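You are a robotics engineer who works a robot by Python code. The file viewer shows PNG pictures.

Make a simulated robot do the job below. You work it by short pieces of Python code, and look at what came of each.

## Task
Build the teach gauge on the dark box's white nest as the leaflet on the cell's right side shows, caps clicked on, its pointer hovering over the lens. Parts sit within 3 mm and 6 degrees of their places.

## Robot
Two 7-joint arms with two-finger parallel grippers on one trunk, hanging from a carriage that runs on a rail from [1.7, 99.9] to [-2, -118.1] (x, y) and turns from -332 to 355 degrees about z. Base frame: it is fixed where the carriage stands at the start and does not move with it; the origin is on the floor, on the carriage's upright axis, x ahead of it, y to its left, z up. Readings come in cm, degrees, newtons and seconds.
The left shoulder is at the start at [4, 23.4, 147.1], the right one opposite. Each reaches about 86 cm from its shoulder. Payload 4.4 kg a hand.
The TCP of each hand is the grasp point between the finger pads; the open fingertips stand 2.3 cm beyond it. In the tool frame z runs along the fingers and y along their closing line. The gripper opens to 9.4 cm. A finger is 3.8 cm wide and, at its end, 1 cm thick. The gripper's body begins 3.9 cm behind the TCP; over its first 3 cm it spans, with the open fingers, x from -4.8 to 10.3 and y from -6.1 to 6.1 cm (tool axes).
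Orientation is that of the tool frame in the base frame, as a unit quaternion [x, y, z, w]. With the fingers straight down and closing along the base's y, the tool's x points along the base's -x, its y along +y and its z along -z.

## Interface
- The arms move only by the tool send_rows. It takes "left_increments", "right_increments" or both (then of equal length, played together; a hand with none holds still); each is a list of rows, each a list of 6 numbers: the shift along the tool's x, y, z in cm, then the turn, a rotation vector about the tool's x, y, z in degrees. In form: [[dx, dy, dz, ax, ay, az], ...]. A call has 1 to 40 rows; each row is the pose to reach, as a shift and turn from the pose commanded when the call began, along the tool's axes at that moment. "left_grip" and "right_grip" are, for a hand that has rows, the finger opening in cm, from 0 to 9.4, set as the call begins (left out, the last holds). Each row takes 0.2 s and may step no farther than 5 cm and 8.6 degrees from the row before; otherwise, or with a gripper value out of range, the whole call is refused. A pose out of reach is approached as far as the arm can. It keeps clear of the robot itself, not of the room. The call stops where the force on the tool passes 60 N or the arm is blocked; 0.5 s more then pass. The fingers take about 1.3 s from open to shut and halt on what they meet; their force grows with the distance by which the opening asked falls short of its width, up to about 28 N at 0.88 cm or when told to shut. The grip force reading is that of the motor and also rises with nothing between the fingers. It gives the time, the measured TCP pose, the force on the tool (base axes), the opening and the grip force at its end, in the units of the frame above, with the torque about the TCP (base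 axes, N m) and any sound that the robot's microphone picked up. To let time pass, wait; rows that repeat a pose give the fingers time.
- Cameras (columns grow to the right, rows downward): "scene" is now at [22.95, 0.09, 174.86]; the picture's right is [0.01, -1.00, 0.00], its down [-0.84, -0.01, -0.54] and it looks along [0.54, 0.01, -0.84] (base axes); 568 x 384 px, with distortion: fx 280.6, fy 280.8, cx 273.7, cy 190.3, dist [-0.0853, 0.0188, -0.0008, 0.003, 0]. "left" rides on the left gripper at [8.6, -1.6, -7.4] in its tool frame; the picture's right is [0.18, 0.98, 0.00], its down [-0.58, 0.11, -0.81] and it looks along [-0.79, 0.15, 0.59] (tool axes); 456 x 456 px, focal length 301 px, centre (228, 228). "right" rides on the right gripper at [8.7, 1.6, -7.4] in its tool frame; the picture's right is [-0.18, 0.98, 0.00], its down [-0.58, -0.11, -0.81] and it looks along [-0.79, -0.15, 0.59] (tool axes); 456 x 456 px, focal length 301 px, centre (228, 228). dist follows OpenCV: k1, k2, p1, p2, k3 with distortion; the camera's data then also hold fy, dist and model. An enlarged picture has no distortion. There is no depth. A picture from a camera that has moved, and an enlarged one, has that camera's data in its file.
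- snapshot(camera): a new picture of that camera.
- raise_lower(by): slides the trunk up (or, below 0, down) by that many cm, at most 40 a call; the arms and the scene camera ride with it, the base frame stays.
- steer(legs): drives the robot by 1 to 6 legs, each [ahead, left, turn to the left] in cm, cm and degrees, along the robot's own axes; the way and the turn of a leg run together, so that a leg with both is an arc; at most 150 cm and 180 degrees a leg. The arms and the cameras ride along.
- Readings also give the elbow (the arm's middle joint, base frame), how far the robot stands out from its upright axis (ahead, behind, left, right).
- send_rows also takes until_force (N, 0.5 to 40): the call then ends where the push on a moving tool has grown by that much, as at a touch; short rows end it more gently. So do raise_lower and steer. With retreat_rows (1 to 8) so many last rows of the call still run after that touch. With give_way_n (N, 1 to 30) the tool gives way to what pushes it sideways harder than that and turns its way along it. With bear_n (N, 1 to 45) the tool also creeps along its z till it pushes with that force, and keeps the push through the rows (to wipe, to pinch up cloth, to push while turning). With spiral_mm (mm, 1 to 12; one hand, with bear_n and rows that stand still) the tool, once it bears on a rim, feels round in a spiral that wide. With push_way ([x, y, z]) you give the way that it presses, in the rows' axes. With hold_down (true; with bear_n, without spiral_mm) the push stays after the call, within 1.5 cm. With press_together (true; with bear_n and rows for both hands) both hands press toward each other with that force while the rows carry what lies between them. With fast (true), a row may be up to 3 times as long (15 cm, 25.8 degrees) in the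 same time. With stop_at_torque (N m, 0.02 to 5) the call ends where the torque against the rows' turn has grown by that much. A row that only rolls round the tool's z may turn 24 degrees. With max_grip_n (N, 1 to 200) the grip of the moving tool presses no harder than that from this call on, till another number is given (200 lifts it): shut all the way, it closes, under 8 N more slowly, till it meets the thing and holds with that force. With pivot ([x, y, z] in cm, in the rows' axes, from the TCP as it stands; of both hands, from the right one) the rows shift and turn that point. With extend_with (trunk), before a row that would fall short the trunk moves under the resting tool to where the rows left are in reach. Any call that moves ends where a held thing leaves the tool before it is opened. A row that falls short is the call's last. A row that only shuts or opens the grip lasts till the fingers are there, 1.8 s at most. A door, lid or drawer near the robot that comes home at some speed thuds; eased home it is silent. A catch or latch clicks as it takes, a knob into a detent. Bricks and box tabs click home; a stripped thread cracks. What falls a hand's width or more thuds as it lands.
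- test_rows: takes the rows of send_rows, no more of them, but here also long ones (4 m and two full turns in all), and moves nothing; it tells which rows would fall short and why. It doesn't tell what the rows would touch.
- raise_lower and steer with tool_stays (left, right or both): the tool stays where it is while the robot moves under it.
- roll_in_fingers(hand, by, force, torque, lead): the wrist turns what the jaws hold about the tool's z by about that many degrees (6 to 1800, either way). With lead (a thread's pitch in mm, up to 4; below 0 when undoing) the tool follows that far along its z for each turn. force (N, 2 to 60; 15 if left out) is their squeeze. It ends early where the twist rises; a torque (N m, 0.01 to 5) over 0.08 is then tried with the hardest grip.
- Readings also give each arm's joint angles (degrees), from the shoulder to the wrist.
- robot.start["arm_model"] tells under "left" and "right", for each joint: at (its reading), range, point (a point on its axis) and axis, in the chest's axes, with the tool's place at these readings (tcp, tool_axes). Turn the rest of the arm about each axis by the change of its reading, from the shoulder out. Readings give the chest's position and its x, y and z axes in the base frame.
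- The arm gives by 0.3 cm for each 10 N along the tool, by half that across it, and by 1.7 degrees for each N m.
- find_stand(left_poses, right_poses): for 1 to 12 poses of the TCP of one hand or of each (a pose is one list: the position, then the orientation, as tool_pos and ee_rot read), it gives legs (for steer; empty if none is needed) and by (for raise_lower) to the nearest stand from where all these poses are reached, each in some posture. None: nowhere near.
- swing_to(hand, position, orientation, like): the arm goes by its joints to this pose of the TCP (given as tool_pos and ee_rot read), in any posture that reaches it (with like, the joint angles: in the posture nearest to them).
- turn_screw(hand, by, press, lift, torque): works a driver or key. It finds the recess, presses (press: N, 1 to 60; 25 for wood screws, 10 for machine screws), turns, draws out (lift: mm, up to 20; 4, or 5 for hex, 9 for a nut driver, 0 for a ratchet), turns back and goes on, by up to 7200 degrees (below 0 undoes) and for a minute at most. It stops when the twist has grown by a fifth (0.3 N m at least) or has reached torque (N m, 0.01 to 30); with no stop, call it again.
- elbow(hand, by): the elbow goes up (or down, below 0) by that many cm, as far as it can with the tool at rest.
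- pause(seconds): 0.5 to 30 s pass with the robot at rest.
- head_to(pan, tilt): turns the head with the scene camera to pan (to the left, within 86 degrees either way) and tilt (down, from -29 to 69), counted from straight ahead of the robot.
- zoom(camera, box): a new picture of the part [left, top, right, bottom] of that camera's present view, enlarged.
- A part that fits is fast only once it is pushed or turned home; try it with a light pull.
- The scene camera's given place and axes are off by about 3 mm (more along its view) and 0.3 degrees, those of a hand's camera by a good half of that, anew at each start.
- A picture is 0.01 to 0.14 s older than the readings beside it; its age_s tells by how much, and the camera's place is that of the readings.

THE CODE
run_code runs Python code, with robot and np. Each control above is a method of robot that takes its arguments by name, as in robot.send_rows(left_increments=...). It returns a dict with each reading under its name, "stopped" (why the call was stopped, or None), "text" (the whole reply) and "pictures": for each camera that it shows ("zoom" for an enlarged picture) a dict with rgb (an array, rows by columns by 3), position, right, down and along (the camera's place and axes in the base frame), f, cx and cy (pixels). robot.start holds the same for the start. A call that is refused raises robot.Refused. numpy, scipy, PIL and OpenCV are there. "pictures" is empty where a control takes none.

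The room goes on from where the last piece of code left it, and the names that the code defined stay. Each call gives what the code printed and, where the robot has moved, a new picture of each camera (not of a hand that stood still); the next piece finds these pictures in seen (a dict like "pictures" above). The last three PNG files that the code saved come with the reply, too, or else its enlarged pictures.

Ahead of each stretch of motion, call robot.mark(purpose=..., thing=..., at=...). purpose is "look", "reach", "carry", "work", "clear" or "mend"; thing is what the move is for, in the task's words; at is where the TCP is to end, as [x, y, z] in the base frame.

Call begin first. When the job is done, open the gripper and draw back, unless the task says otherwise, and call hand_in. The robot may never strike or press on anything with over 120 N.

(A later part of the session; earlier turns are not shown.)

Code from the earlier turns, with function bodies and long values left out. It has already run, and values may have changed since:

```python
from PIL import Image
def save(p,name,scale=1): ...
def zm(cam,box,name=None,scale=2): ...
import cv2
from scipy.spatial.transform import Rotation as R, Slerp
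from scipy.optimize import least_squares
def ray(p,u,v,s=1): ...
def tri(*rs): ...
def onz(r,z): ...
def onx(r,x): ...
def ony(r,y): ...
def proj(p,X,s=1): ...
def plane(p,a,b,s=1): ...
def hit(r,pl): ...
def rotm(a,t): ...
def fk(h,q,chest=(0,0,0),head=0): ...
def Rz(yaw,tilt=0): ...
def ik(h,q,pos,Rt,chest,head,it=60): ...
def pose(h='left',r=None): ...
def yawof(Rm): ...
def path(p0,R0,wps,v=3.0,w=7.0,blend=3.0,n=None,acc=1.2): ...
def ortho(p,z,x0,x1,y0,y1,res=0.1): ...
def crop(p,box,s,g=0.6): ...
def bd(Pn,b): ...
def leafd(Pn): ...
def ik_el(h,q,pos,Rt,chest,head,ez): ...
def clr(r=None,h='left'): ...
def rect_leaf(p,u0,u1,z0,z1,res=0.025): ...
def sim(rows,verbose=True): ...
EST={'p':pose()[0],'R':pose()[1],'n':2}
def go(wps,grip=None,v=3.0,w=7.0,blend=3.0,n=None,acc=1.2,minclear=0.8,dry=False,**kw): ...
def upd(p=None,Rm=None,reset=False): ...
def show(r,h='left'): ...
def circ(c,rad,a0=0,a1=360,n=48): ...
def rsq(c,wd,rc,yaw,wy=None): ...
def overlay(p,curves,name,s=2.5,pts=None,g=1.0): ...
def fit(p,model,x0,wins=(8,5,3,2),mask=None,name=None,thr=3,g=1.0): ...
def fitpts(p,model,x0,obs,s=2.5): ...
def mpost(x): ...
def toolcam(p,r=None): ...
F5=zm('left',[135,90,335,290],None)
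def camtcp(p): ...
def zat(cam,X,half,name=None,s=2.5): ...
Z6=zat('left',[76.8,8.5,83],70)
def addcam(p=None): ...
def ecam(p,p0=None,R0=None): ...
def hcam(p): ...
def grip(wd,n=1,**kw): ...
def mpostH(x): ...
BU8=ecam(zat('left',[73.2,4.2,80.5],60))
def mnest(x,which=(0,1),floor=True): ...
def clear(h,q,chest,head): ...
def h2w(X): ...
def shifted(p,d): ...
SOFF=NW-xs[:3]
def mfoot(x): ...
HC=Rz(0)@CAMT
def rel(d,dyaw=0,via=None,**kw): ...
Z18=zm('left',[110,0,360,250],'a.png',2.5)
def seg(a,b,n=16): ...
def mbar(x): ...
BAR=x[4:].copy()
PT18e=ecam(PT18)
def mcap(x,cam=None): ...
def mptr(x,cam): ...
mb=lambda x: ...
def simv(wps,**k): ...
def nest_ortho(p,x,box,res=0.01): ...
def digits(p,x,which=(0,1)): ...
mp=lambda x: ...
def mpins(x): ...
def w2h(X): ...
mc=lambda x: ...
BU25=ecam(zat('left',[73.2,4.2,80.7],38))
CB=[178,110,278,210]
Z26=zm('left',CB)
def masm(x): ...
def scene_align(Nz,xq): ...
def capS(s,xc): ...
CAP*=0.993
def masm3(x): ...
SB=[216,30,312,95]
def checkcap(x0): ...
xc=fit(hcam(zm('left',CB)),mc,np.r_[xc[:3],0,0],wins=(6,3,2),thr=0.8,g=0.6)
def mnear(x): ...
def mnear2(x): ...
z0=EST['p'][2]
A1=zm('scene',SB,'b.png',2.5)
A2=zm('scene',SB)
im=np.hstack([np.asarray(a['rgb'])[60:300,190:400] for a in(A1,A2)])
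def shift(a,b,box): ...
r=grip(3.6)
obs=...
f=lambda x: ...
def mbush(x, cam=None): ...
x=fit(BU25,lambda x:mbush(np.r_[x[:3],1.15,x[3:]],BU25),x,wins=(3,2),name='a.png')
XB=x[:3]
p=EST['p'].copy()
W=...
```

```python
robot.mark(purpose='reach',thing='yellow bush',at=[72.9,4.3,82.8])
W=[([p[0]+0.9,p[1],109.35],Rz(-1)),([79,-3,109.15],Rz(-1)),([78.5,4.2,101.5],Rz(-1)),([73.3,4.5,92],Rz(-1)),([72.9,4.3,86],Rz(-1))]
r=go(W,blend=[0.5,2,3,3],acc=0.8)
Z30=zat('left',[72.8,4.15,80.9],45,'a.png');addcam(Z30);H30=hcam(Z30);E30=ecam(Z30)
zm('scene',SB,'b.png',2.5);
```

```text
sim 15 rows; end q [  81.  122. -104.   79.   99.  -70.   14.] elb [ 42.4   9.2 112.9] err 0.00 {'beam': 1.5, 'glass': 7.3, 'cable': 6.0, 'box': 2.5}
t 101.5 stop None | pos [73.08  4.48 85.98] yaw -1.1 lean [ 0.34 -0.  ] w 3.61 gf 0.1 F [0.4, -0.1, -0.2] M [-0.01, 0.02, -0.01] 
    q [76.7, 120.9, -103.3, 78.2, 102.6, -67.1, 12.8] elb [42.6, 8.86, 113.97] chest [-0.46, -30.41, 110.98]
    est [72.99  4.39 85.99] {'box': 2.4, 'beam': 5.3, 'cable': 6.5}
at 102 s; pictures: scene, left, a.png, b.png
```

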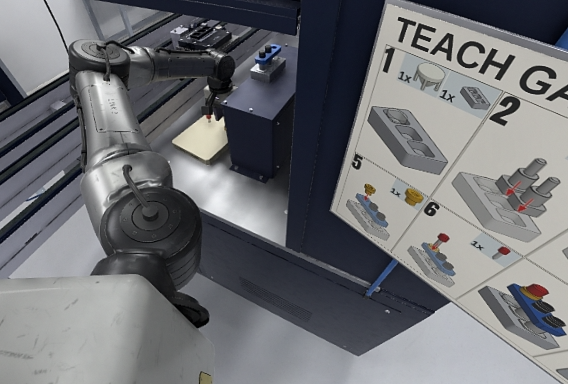

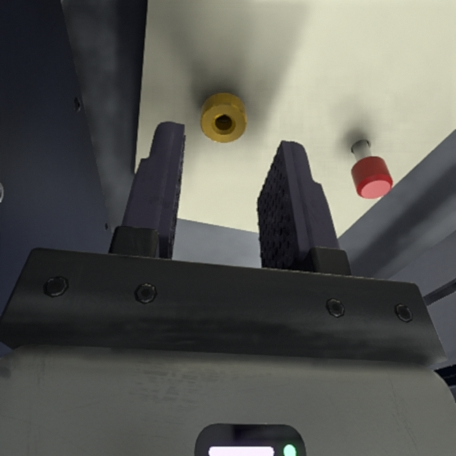

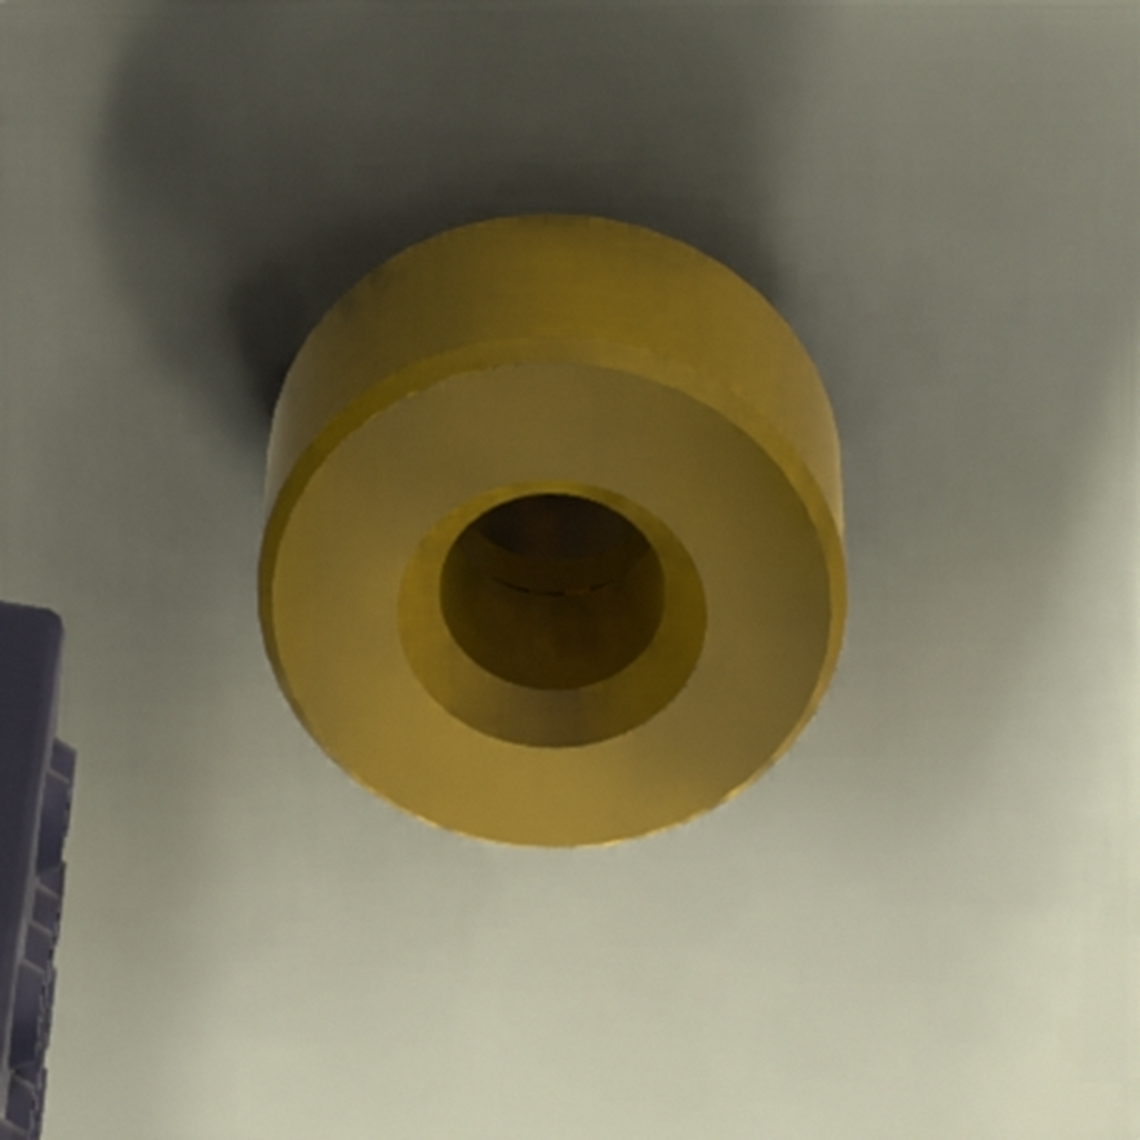

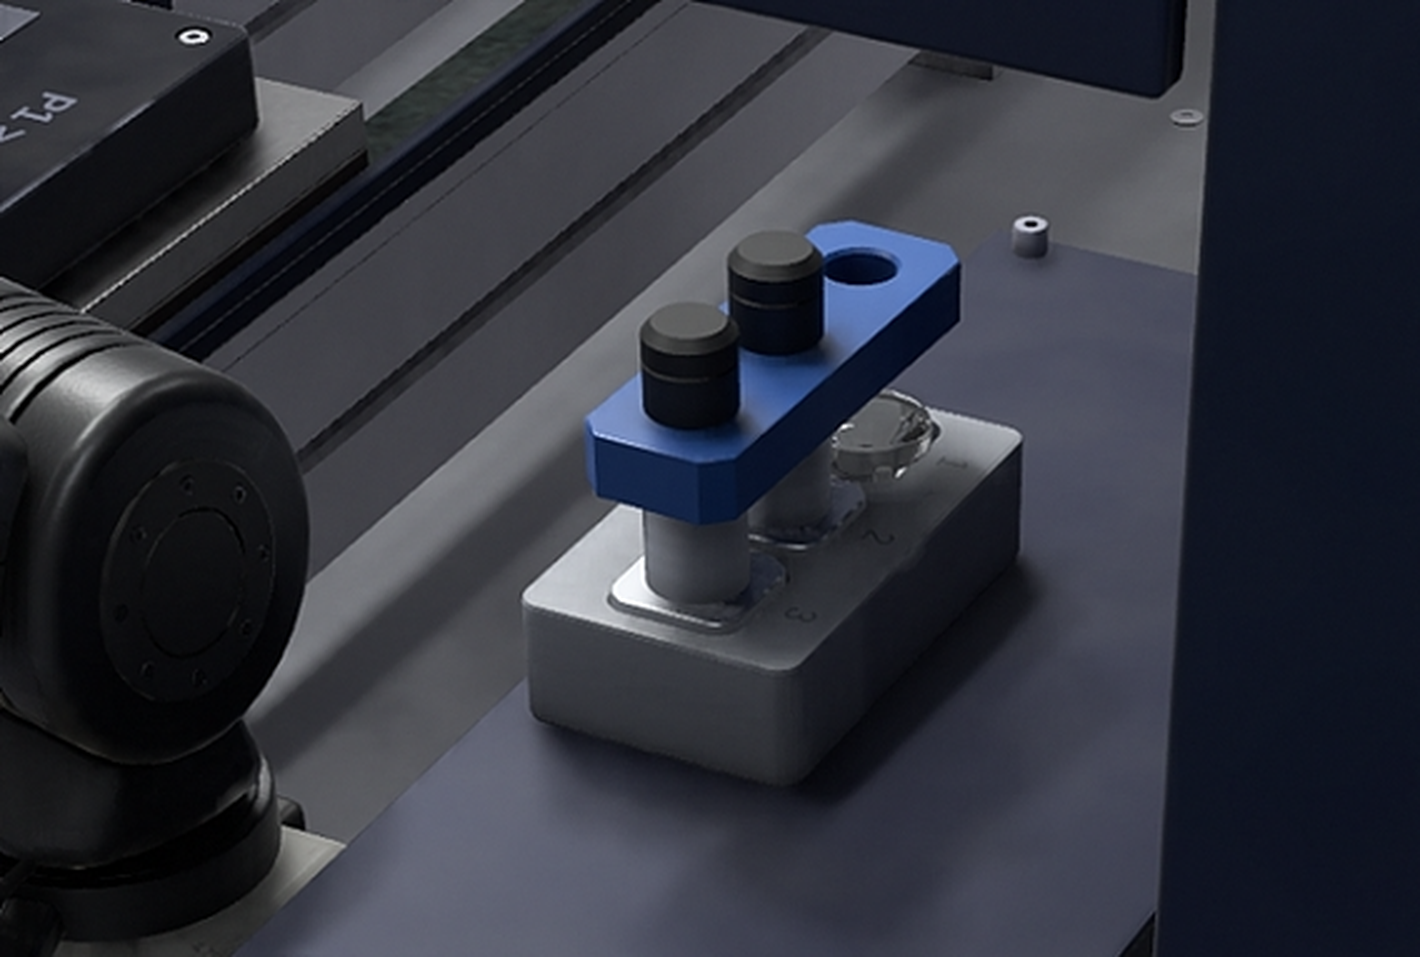

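```python
A4=zm('scene',SB)
def shift(a,b,box,m_=25):
    x0,y0,x1,y1=box;g=lambda p:cv2.resize(np.asarray(p['rgb']).astype('float32').mean(2),None,fx=4,fy=4,interpolation=cv2.INTER_CUBIC)
    m=cv2.matchTemplate(g(b)[(y0-m_)*4:(y1+m_)*4,(x0-m_)*4:(x1+m_)*4],g(a)[y0*4:y1*4,x0*4:x1*4],cv2.TM_CCOEFF_NORMED);i,j=np.unravel_index(m.argmax(),m.shape);return np.array([j/4-m_,i/4-m_]),m.max()
As=shifted(A2,SOFF)
for nm,bx,zz in [('screw',(402,84,422,104),99.5),('nearL',(190,228,212,256),101.5),('nearR',(292,256,320,282),101.5),('farR',(380,164,402,186),101.5),('barfar',(352,90,376,112),104.9),('barnear',(236,178,290,212),104.9)]:
    s,sc=shift(A2,A4,bx);c=np.array([(bx[0]+bx[2])/2,(bx[1]+bx[3])/2]);print(nm,s,round(sc,2),onz(ray(As,*(c+s)),zz)-onz(ray(As,*c),zz))
im=np.hstack([np.asarray(a['rgb'])[60:330,180:430] for a in(A2,A4)])
Image.fromarray((255*(im/255.)**0.6).astype('uint8')).resize((1500,810),Image.LANCZOS).save('b.png')
rows=np.array(path(p,Rz(-1),W,blend=[0.5,2,3,3],acc=0.8));print(p+rows[:,:3]@Rz(-1).T)
print(r['text'][:200])
```

```text
screw [0.  0.5] 0.99 [-0.05 -0.02  0.  ]
nearL [12.75 -1.75] 0.99 [ 0.4  -0.46  0.  ]
nearR [13.   -1.75] 0.95 [ 0.4  -0.47  0.  ]
farR [12.5  -1.25] 0.99 [ 0.39 -0.5   0.  ]
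barfar [14.75 -2.25] 0.99 [ 0.52 -0.54  0.  ]
barnear [12.   -0.25] 0.79 [ 0.25 -0.47  0.  ]
[[ 77.2   -6.83 108.18]
 [ 77.8   -6.67 109.26]
 [ 78.44  -4.76 109.24]
 [ 78.91  -2.4  108.38]
 [ 78.82  -0.46 106.45]
 [ 78.69   1.45 104.42]
 [ 78.45   3.18 102.36]
 [ 77.68   4.13 100.12]
 [ 76.42   4.32  97.7 ]
 [ 75.09   4.4   95.27]
 [ 73.9    4.45  92.78]
 [ 73.22   4.43  90.15]
 [ 73.04   4.37  88.08]
 [ 72.95   4.32  86.69]
 [ 72.9    4.3   86.  ]]
clock: 101.5
left_tool_pos: [73.08, 4.48, 85.98]
left_ee_rot: [0.01, 1.0, 0.0, 0.003]
left_force: [0.4, -0.1, -0.2]
left_moment: [-0.01, 0.02, -0.01]
left_width: 3.61
left_finger_force: 0.1
left_joint
at 102 s; pictures: b.png
```

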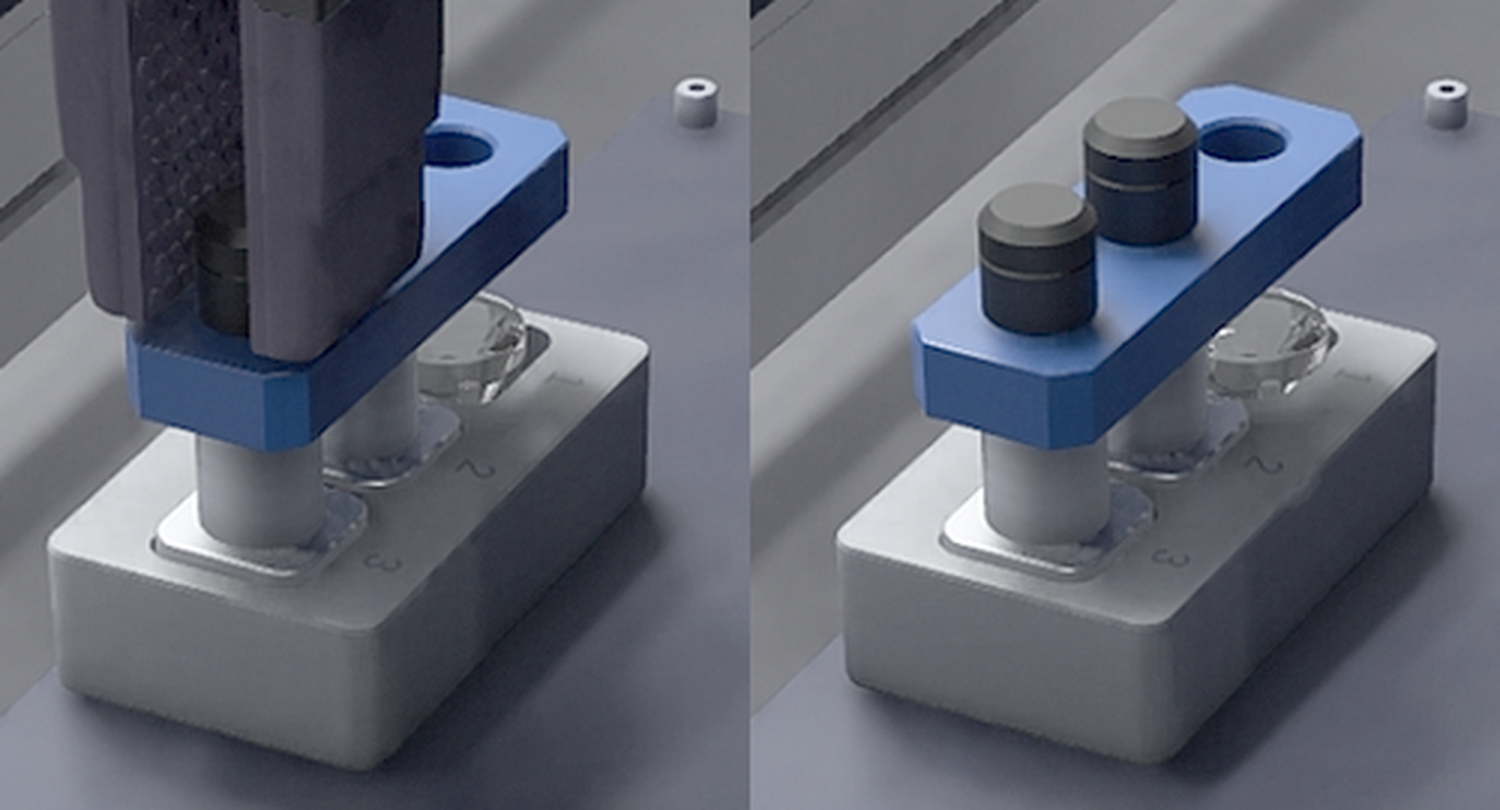

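```python
NSH=np.array([0.45,-0.46,0])
x=fitpts(E30,lambda x:mbush(np.r_[x[:3],1.1,x[3:]],E30),[72.8,4.15,80.4,0.9,0.58,0.43],{0:[(560,362),(830,600),(560,846),(273,595),(370,420),(750,440)],1:[(555,747),(398,610),(706,612),(555,481)],2:[(553,689),(441,595),(664,595)],3:[(560,214),(400,255),(720,262)],4:[(258,585),(846,595),(440,352)]})
x=fit(E30,lambda x:mbush(np.r_[x[:3],1.1,x[3:]],E30),np.r_[x,0,0],wins=(3,2),name='a.png',thr=1.5);xB30=x.copy()
def rayto(p,X):d=np.array(X)-p['position'];return p['position'],d/np.linalg.norm(d)
Xb,e=tri(rayto(E30,x[:3]),rayto(BU25,XB));print(Xb,e,'ro',1.1*np.linalg.norm(Xb-E30['position'])/np.linalg.norm(x[:3]-E30['position']),1.15*np.linalg.norm(Xb-BU25['position'])/np.linalg.norm(XB-BU25['position']))
PT30=ecam(zat('left',[73.75,12.1,81.6],44,'b.png'))
PD=np.array([0.9,1.645,0.692,1.428])
for pc in(PT18e,PT30):
    x=fit(pc,lambda x:mcap(np.r_[x[:3],PD,x[3:]],pc),[73.85,12.3,81.3],wins=(30,20,10,5,3),thr=2)
    x=fit(pc,lambda x:mcap(np.r_[x[:3],PD,x[3:]],pc),np.r_[x,0,0],wins=(5,3,2),thr=2,name='b.png')
```

```text
fitpts [72.917, 4.184, 80.07, 0.899, 0.578, 0.423] rms 1.67
fit [72.867, 4.177, 80.147, 0.885, 0.579, 0.426, -0.001, 0.506] n 179 / 186 med 0.22
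[72.77  4.14 80.25] [0.04, 0.04] ro 1.0901843330465835 1.0762171930623157
fit [74.134, 12.998, 80.858] n 103 / 134 med 0.31
fit [74.137, 13.015, 80.874, 2.247, -0.806] n 131 / 134 med 0.15
fit [74.455, 12.531, 80.82] n 113 / 134 med 0.72
fit [74.447, 12.552, 80.839, 2.207, -0.58] n 132 / 134 med 0.20
at 102 s; pictures: a.png, b.png
```

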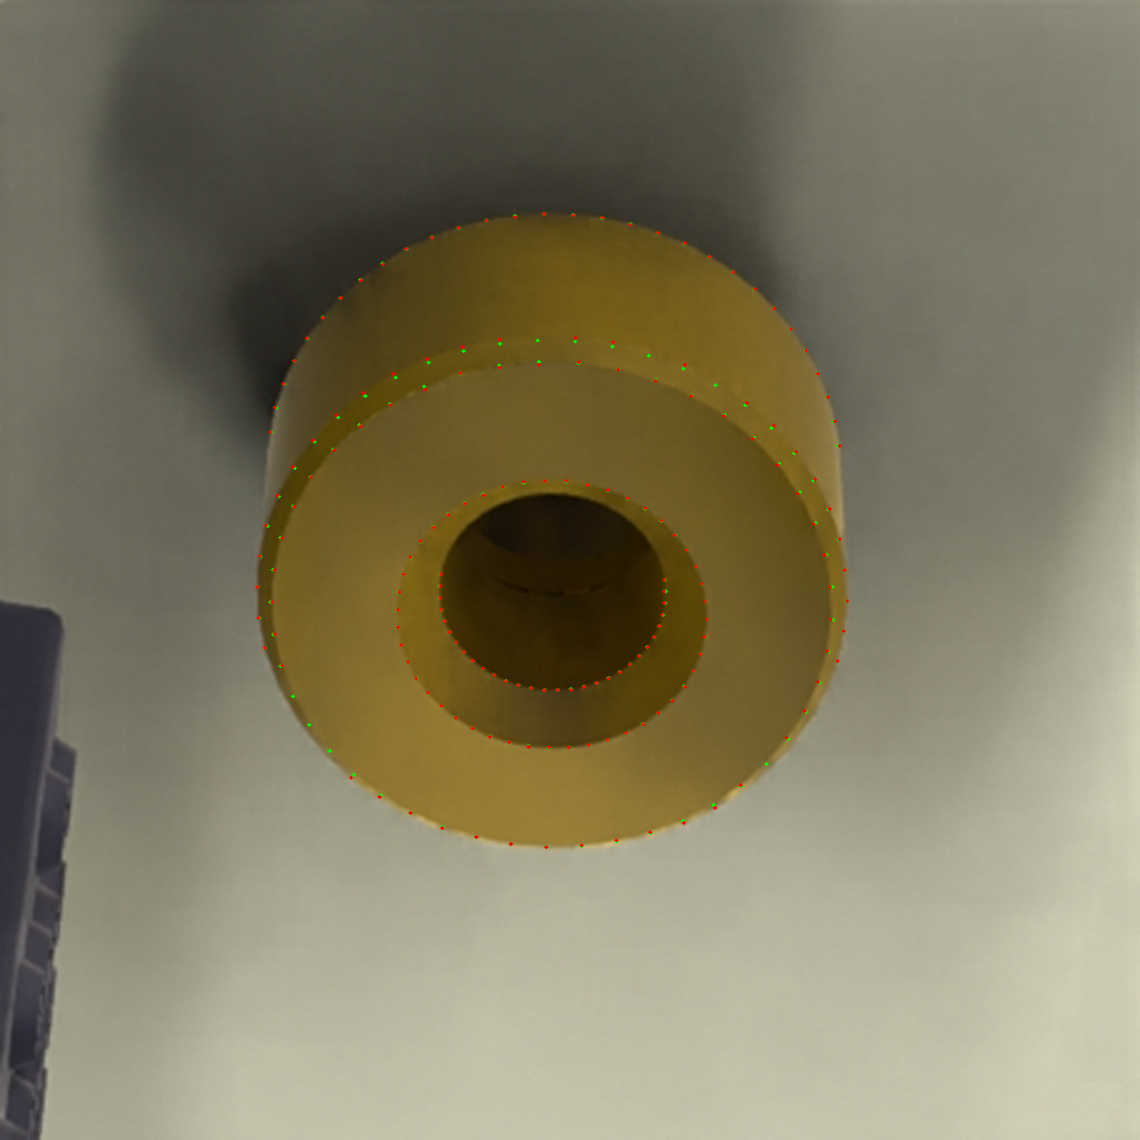

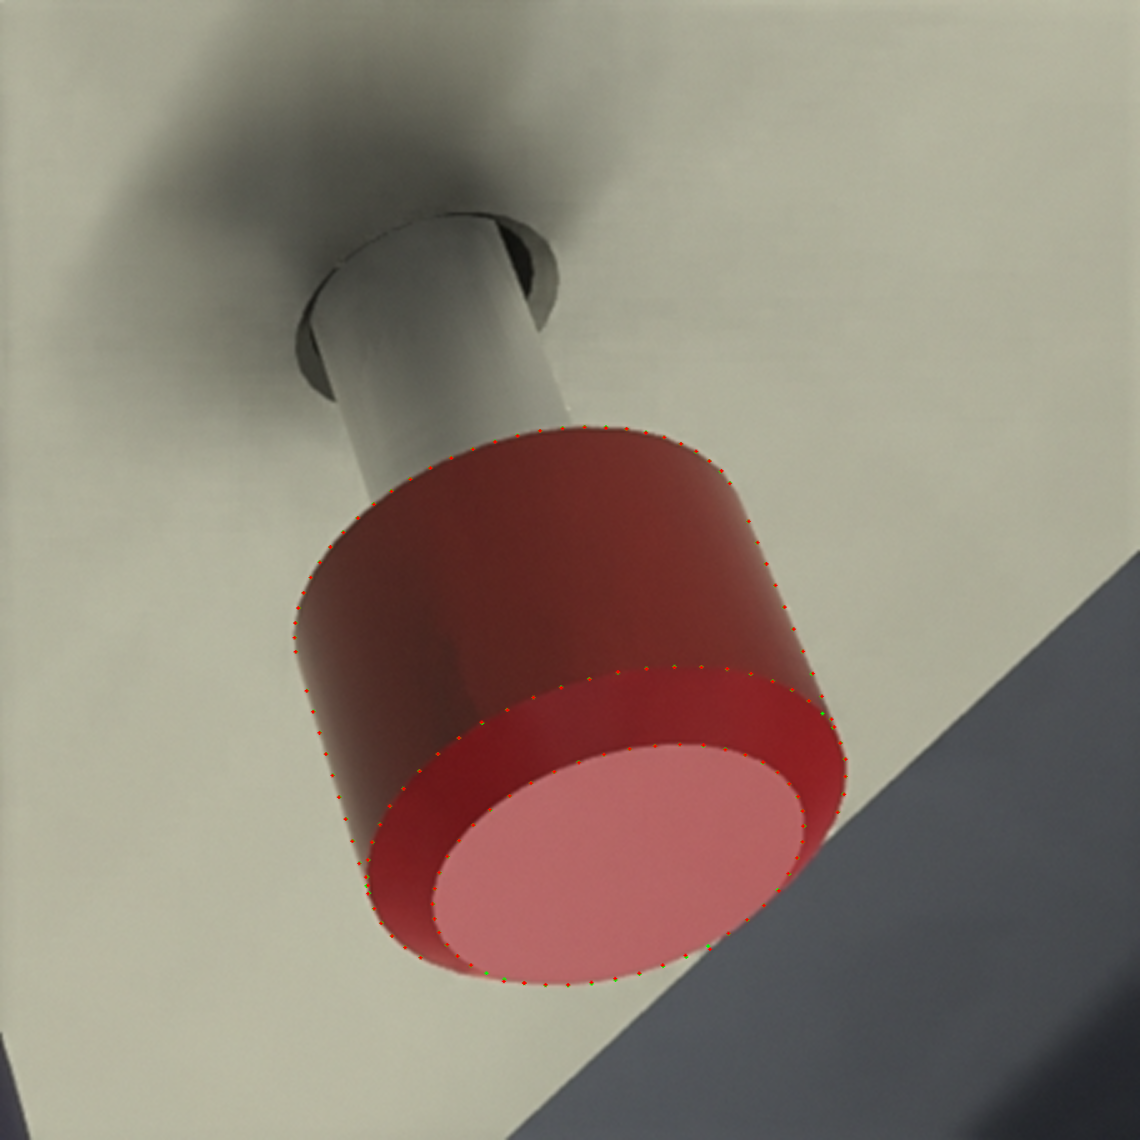

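```python
BUSH=np.r_[1.1,xB30[3:6]]*1.08/1.1
mu=lambda x:mbush(np.r_[x[:3],BUSH,x[3:]])
x30=fit(H30,mu,w2h([72.71,4.15,80.39]),wins=(6,3,2),thr=1.5)
r=rel(x30-[-0.45,-0.07,-2.5],0,v=1.5,acc=0.6)
UB=[173,100,283,210]
xa=fit(hcam(zm('left',UB)),lambda x:[mu(x)[i] for i in(0,3)],[-0.45,-0.07,-2.45],wins=(20,12,6,3),thr=1.5)
xa=fit(hcam(zm('left',UB)),mu,xa,wins=(5,3,2),thr=1.5,name='b.png')
assert abs(xa[1]+0.07)<0.2 and r['stopped'] is None and abs(r['left_force'][2])<3
r=grip(0,max_grip_n=20)
xu=fit(hcam(zm('left',UB)),mu,np.r_[xa[0],-0.07,xa[2],0,0],wins=(8,5,3,2),thr=1.5,name='a.png')
```

```text
fit [-0.278, -0.24, -5.611] n 180 / 186 med 0.38
sim 5 rows; end q [  79.  119. -109.   76.  103.  -63.   12.] elb [ 43.8   8.2 113. ] err 0.00 {'box': 1.9, 'beam': 5.4, 'cable': 6.5}
t 102.8 stop None | pos [73.19  4.13 82.84] yaw -1.3 lean [ 0.34 -0.  ] w 3.61 gf 0.1 F [-0.6, 0.4, 0.4] M [-0.03, -0.01, -0.01] 
    q [78.5, 118.9, -109.0, 76.8, 103.2, -63.0, 12.6] elb [43.86, 8.29, 113.3] chest [-0.46, -30.41, 110.98]
    est [73.18  4.19 82.87] {'box': 1.6, 'beam': 6.3, 'cable': 7.0}
fit [-0.271, 0.023, -2.556] n 77 / 78 med 0.27
fit [-0.283, 0.02, -2.54] n 169 / 186 med 0.36
t 104.5 stop None | pos [73.2   4.14 82.85] yaw -1.3 lean [ 0.34 -0.  ] w 2.1 gf 16.3 F [0.4, -0.5, -0.4] M [0.01, -0.03, -0.01] 
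    q [78.5, 118.9, -108.9, 76.8, 103.2, -63.1, 12.6] elb [43.86, 8.29, 113.3] chest [-0.46, -30.41, 110.98]
    {'left_mean force': [0.18, 0.13, -0.15], 'right_mean force': [0.11, -0.16, -0.06]}
fit [-0.312, -0.059, -2.522, 1.247, 0.591] n 151 / 186 med 0.29
at 105 s; pictures: scene, left, b.png, a.png
```

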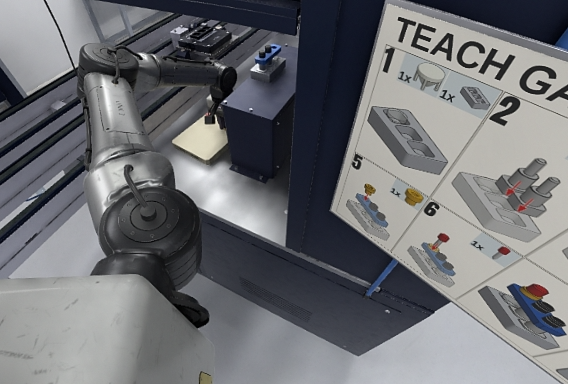

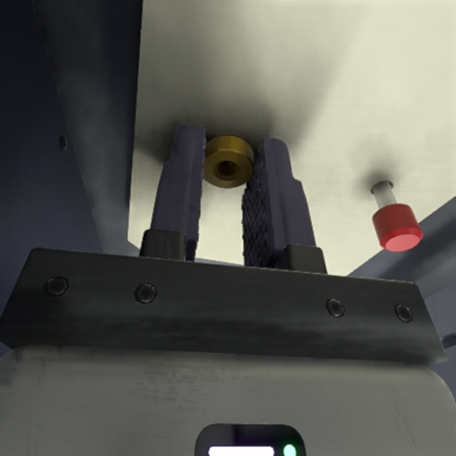

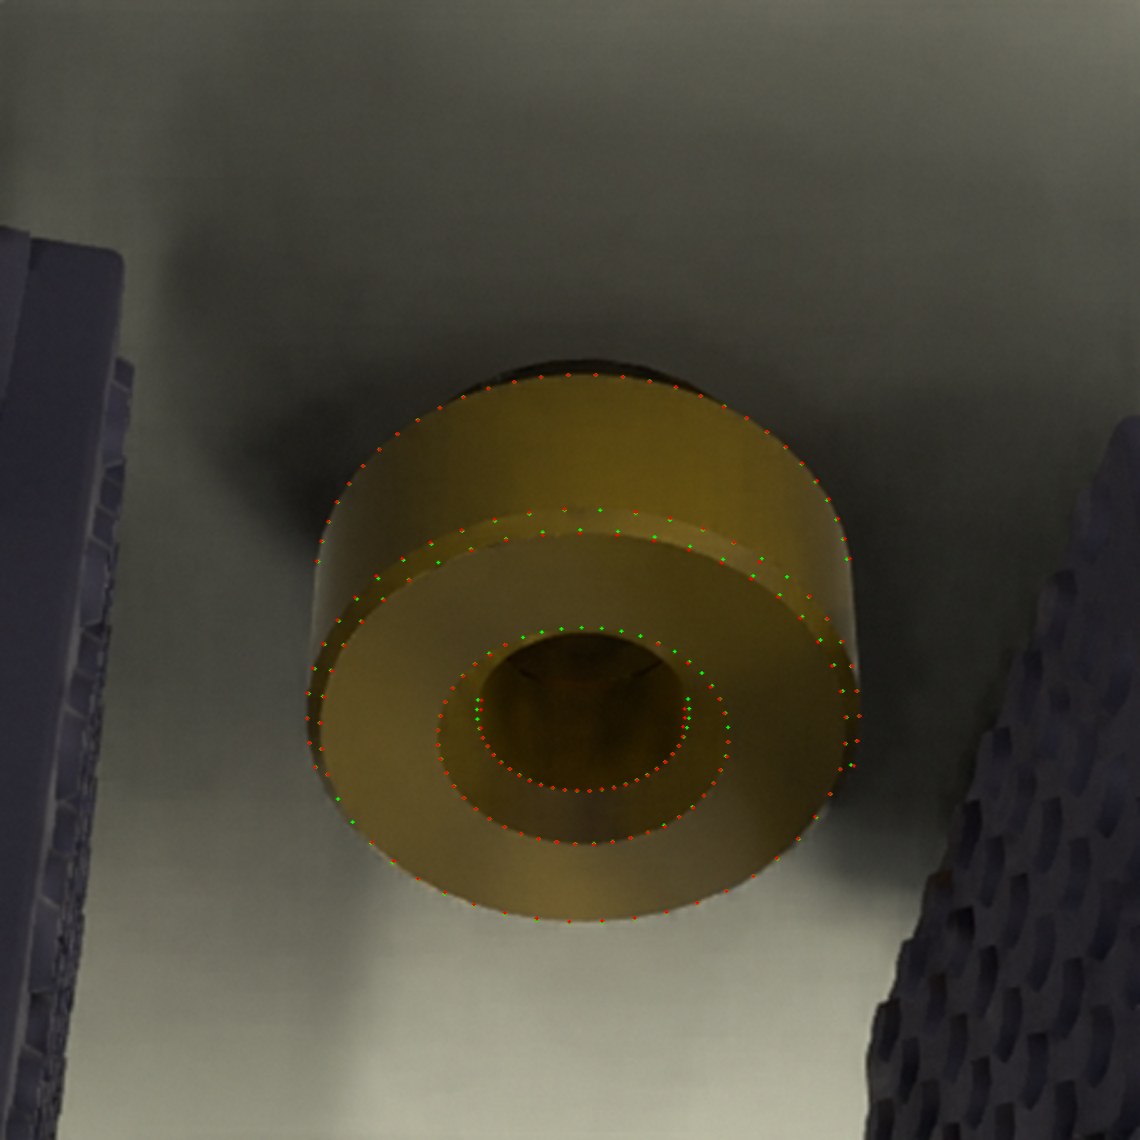

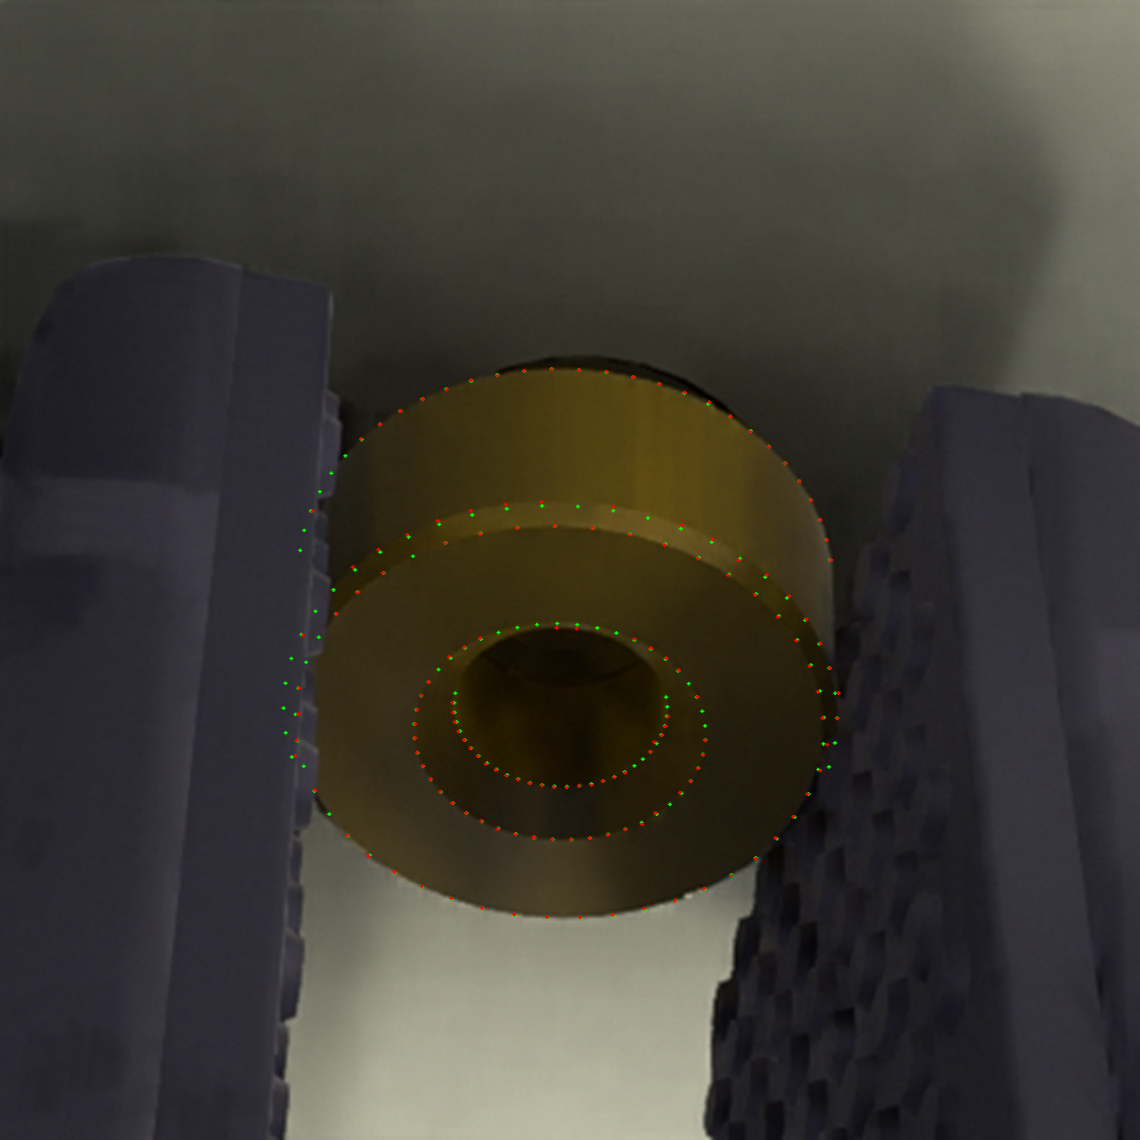

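```python
PT31=ecam(zat('left',[73.8,12.1,81.6],48))
robot.mark(purpose='carry',thing='yellow bush',at=[84.15,-7.35,107.4])
p=EST['p'].copy()
r=go([([p[0],p[1]+0.05,88],Rz(-1.2)),([82.5,3.5,102],Rz(-1)),([84.15,-0.8,109.3],Rz(-1)),([84.15,-7.35,109.3],Rz(-1))],blend=[2,4,2],acc=0.8)
Z32=zm('left',[130,0,350,220],'a.png',2.5);addcam(Z32);H32=hcam(Z32)
xu=fit(hcam(zm('left',UB)),mu,xu,wins=(8,5,3,2),thr=1.5)
N32=zm('scene',SB,'b.png',2.5);
```

```text
sim 16 rows; end q [  39.  103.  -31.   53.   93. -103.   14.] elb [ 52.7  -1.9 118. ] err 0.00 {'box': 1.8, 'beam': 1.4, 'cable': 6.5, 'glass': 7.5, 'post': 12.5}
t 108.2 stop None | pos [ 84.45  -7.35 109.05] yaw -1.1 lean [-0.23 -0.34] w 2.1 gf 16.4 F [0.0, -0.4, -1.0] M [-0.01, 0.02, 0.02] 
    q [52.4, 96.7, -30.0, 50.2, 78.6, -110.1, 12.5] elb [53.9, -3.2, 114.78] chest [-0.46, -30.42, 111.01]
    est [ 84.24  -7.35 109.22] {'beam': 4.7, 'glass': 11.0, 'box': 11.3}
fit [-0.321, -0.058, -2.538, 1.004, 3.517] n 147 / 186 med 0.27
at 108 s; pictures: scene, left, a.png, b.png
```

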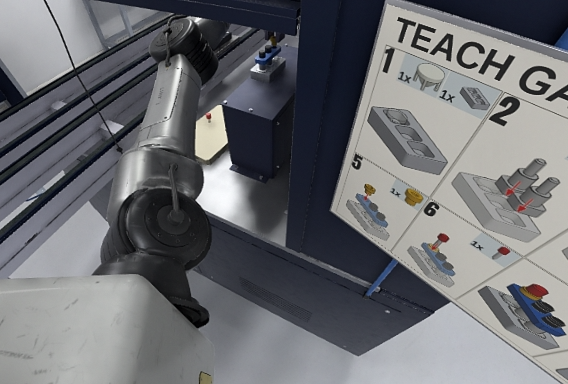

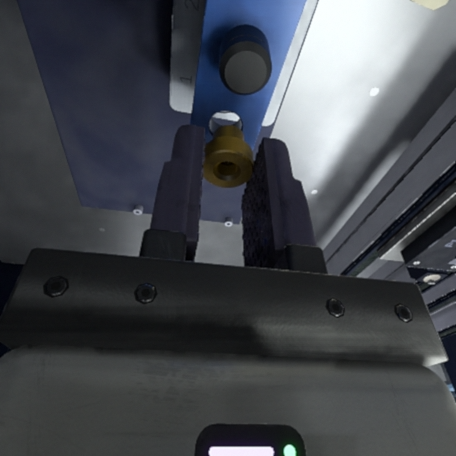

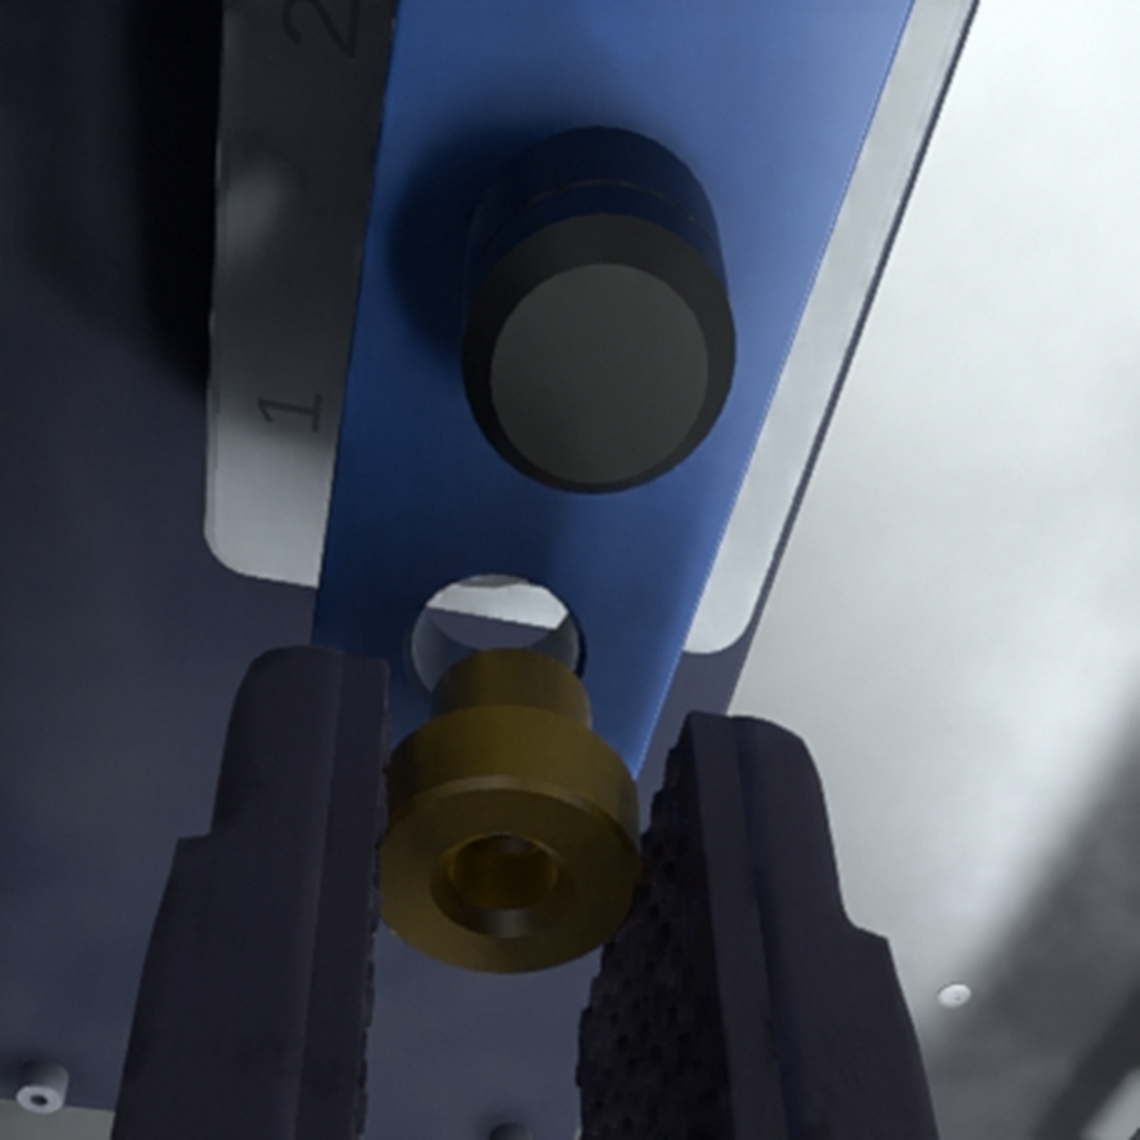

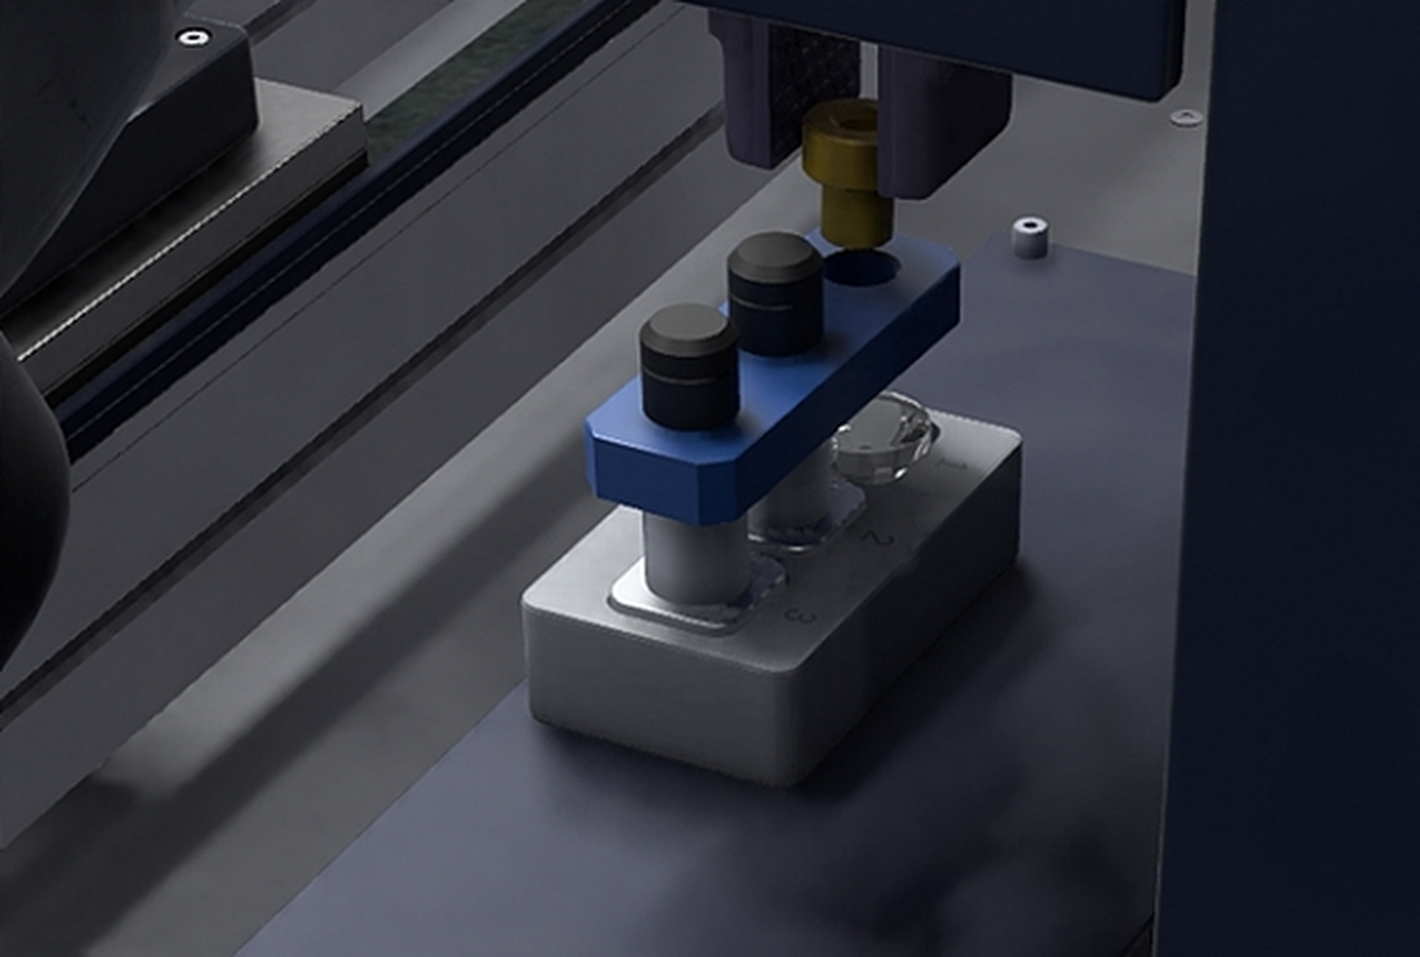

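```python
def mu2(x):
    Rm=R.from_rotvec([x[3],x[4],0],degrees=True).as_matrix()
    return mu(x[:5])+[circ([0,0,-x[5]],x[6],115,265,24)@Rm.T+x[:3]]
Hu=hcam(zm('left',UB))
xu2=fit(Hu,mu2,np.r_[xu[:5],1.1,0.67],wins=(8,5,3,2),thr=1.2,g=0.6,name='b.png')
def mfar(x):  # x: large hole centre on the bar top
    Rm=rotm([0,0,1],np.radians(x[3]));hw=BAR[2]
    Cs=[circ([0,0,-0.077],0.705,100,275,30),circ([0,0,-BAR[4]],0.705,-50,-15,6),circ([0,0,-BAR[4]],0.705,40,72,6),seg([-4.5,-hw,0],[-0.3,-hw,0],24),seg([-4.5,hw,0],[1,hw,0],24),circ([-3.2,0,x[4]],CAP[2]),circ([-3.2,0,x[4]-0.2],CAP[0])]
    return [C@Rm.T+x[:3] for C in Cs]
x=fitpts(H32,mfar,[-0.6,-0.2,-4.2,0,1.6],{0:[(500,574),(430,600),(565,605)],3:[(392,60),(325,550)],4:[(890,50),(700,610)],5:[(600,264),(490,372),(708,372),(595,482)],6:[(462,362),(736,355),(600,213)]})
xh=fit(H32,mfar,x,wins=(3,2,1.5),thr=1.5,g=0.6,name='a.png')
Rb=R.from_rotvec([xu2[3],xu2[4],0],degrees=True).as_matrix();tip=xu2[:3]+Rb@[0,0,-xu2[5]-0.05]
print('tip',tip,'offset',xh[:3]-tip,h2w(xh[:3]))
```

```text
fit [-0.317, -0.056, -2.544, 1.063, 3.579, 1.128, 0.695] n 185 / 210 med 0.25
fitpts [-0.874, -0.179, -3.948, -0.18, 1.892] rms 8.24
fit [-0.644, -0.218, -4.14, -1.784, 1.593] n 175 / 186 med 0.13
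tip [-0.39 -0.03 -3.72] offset [-0.25 -0.18 -0.42] [ 83.59  -7.56 105.09]
at 108 s; pictures: b.png, a.png
```

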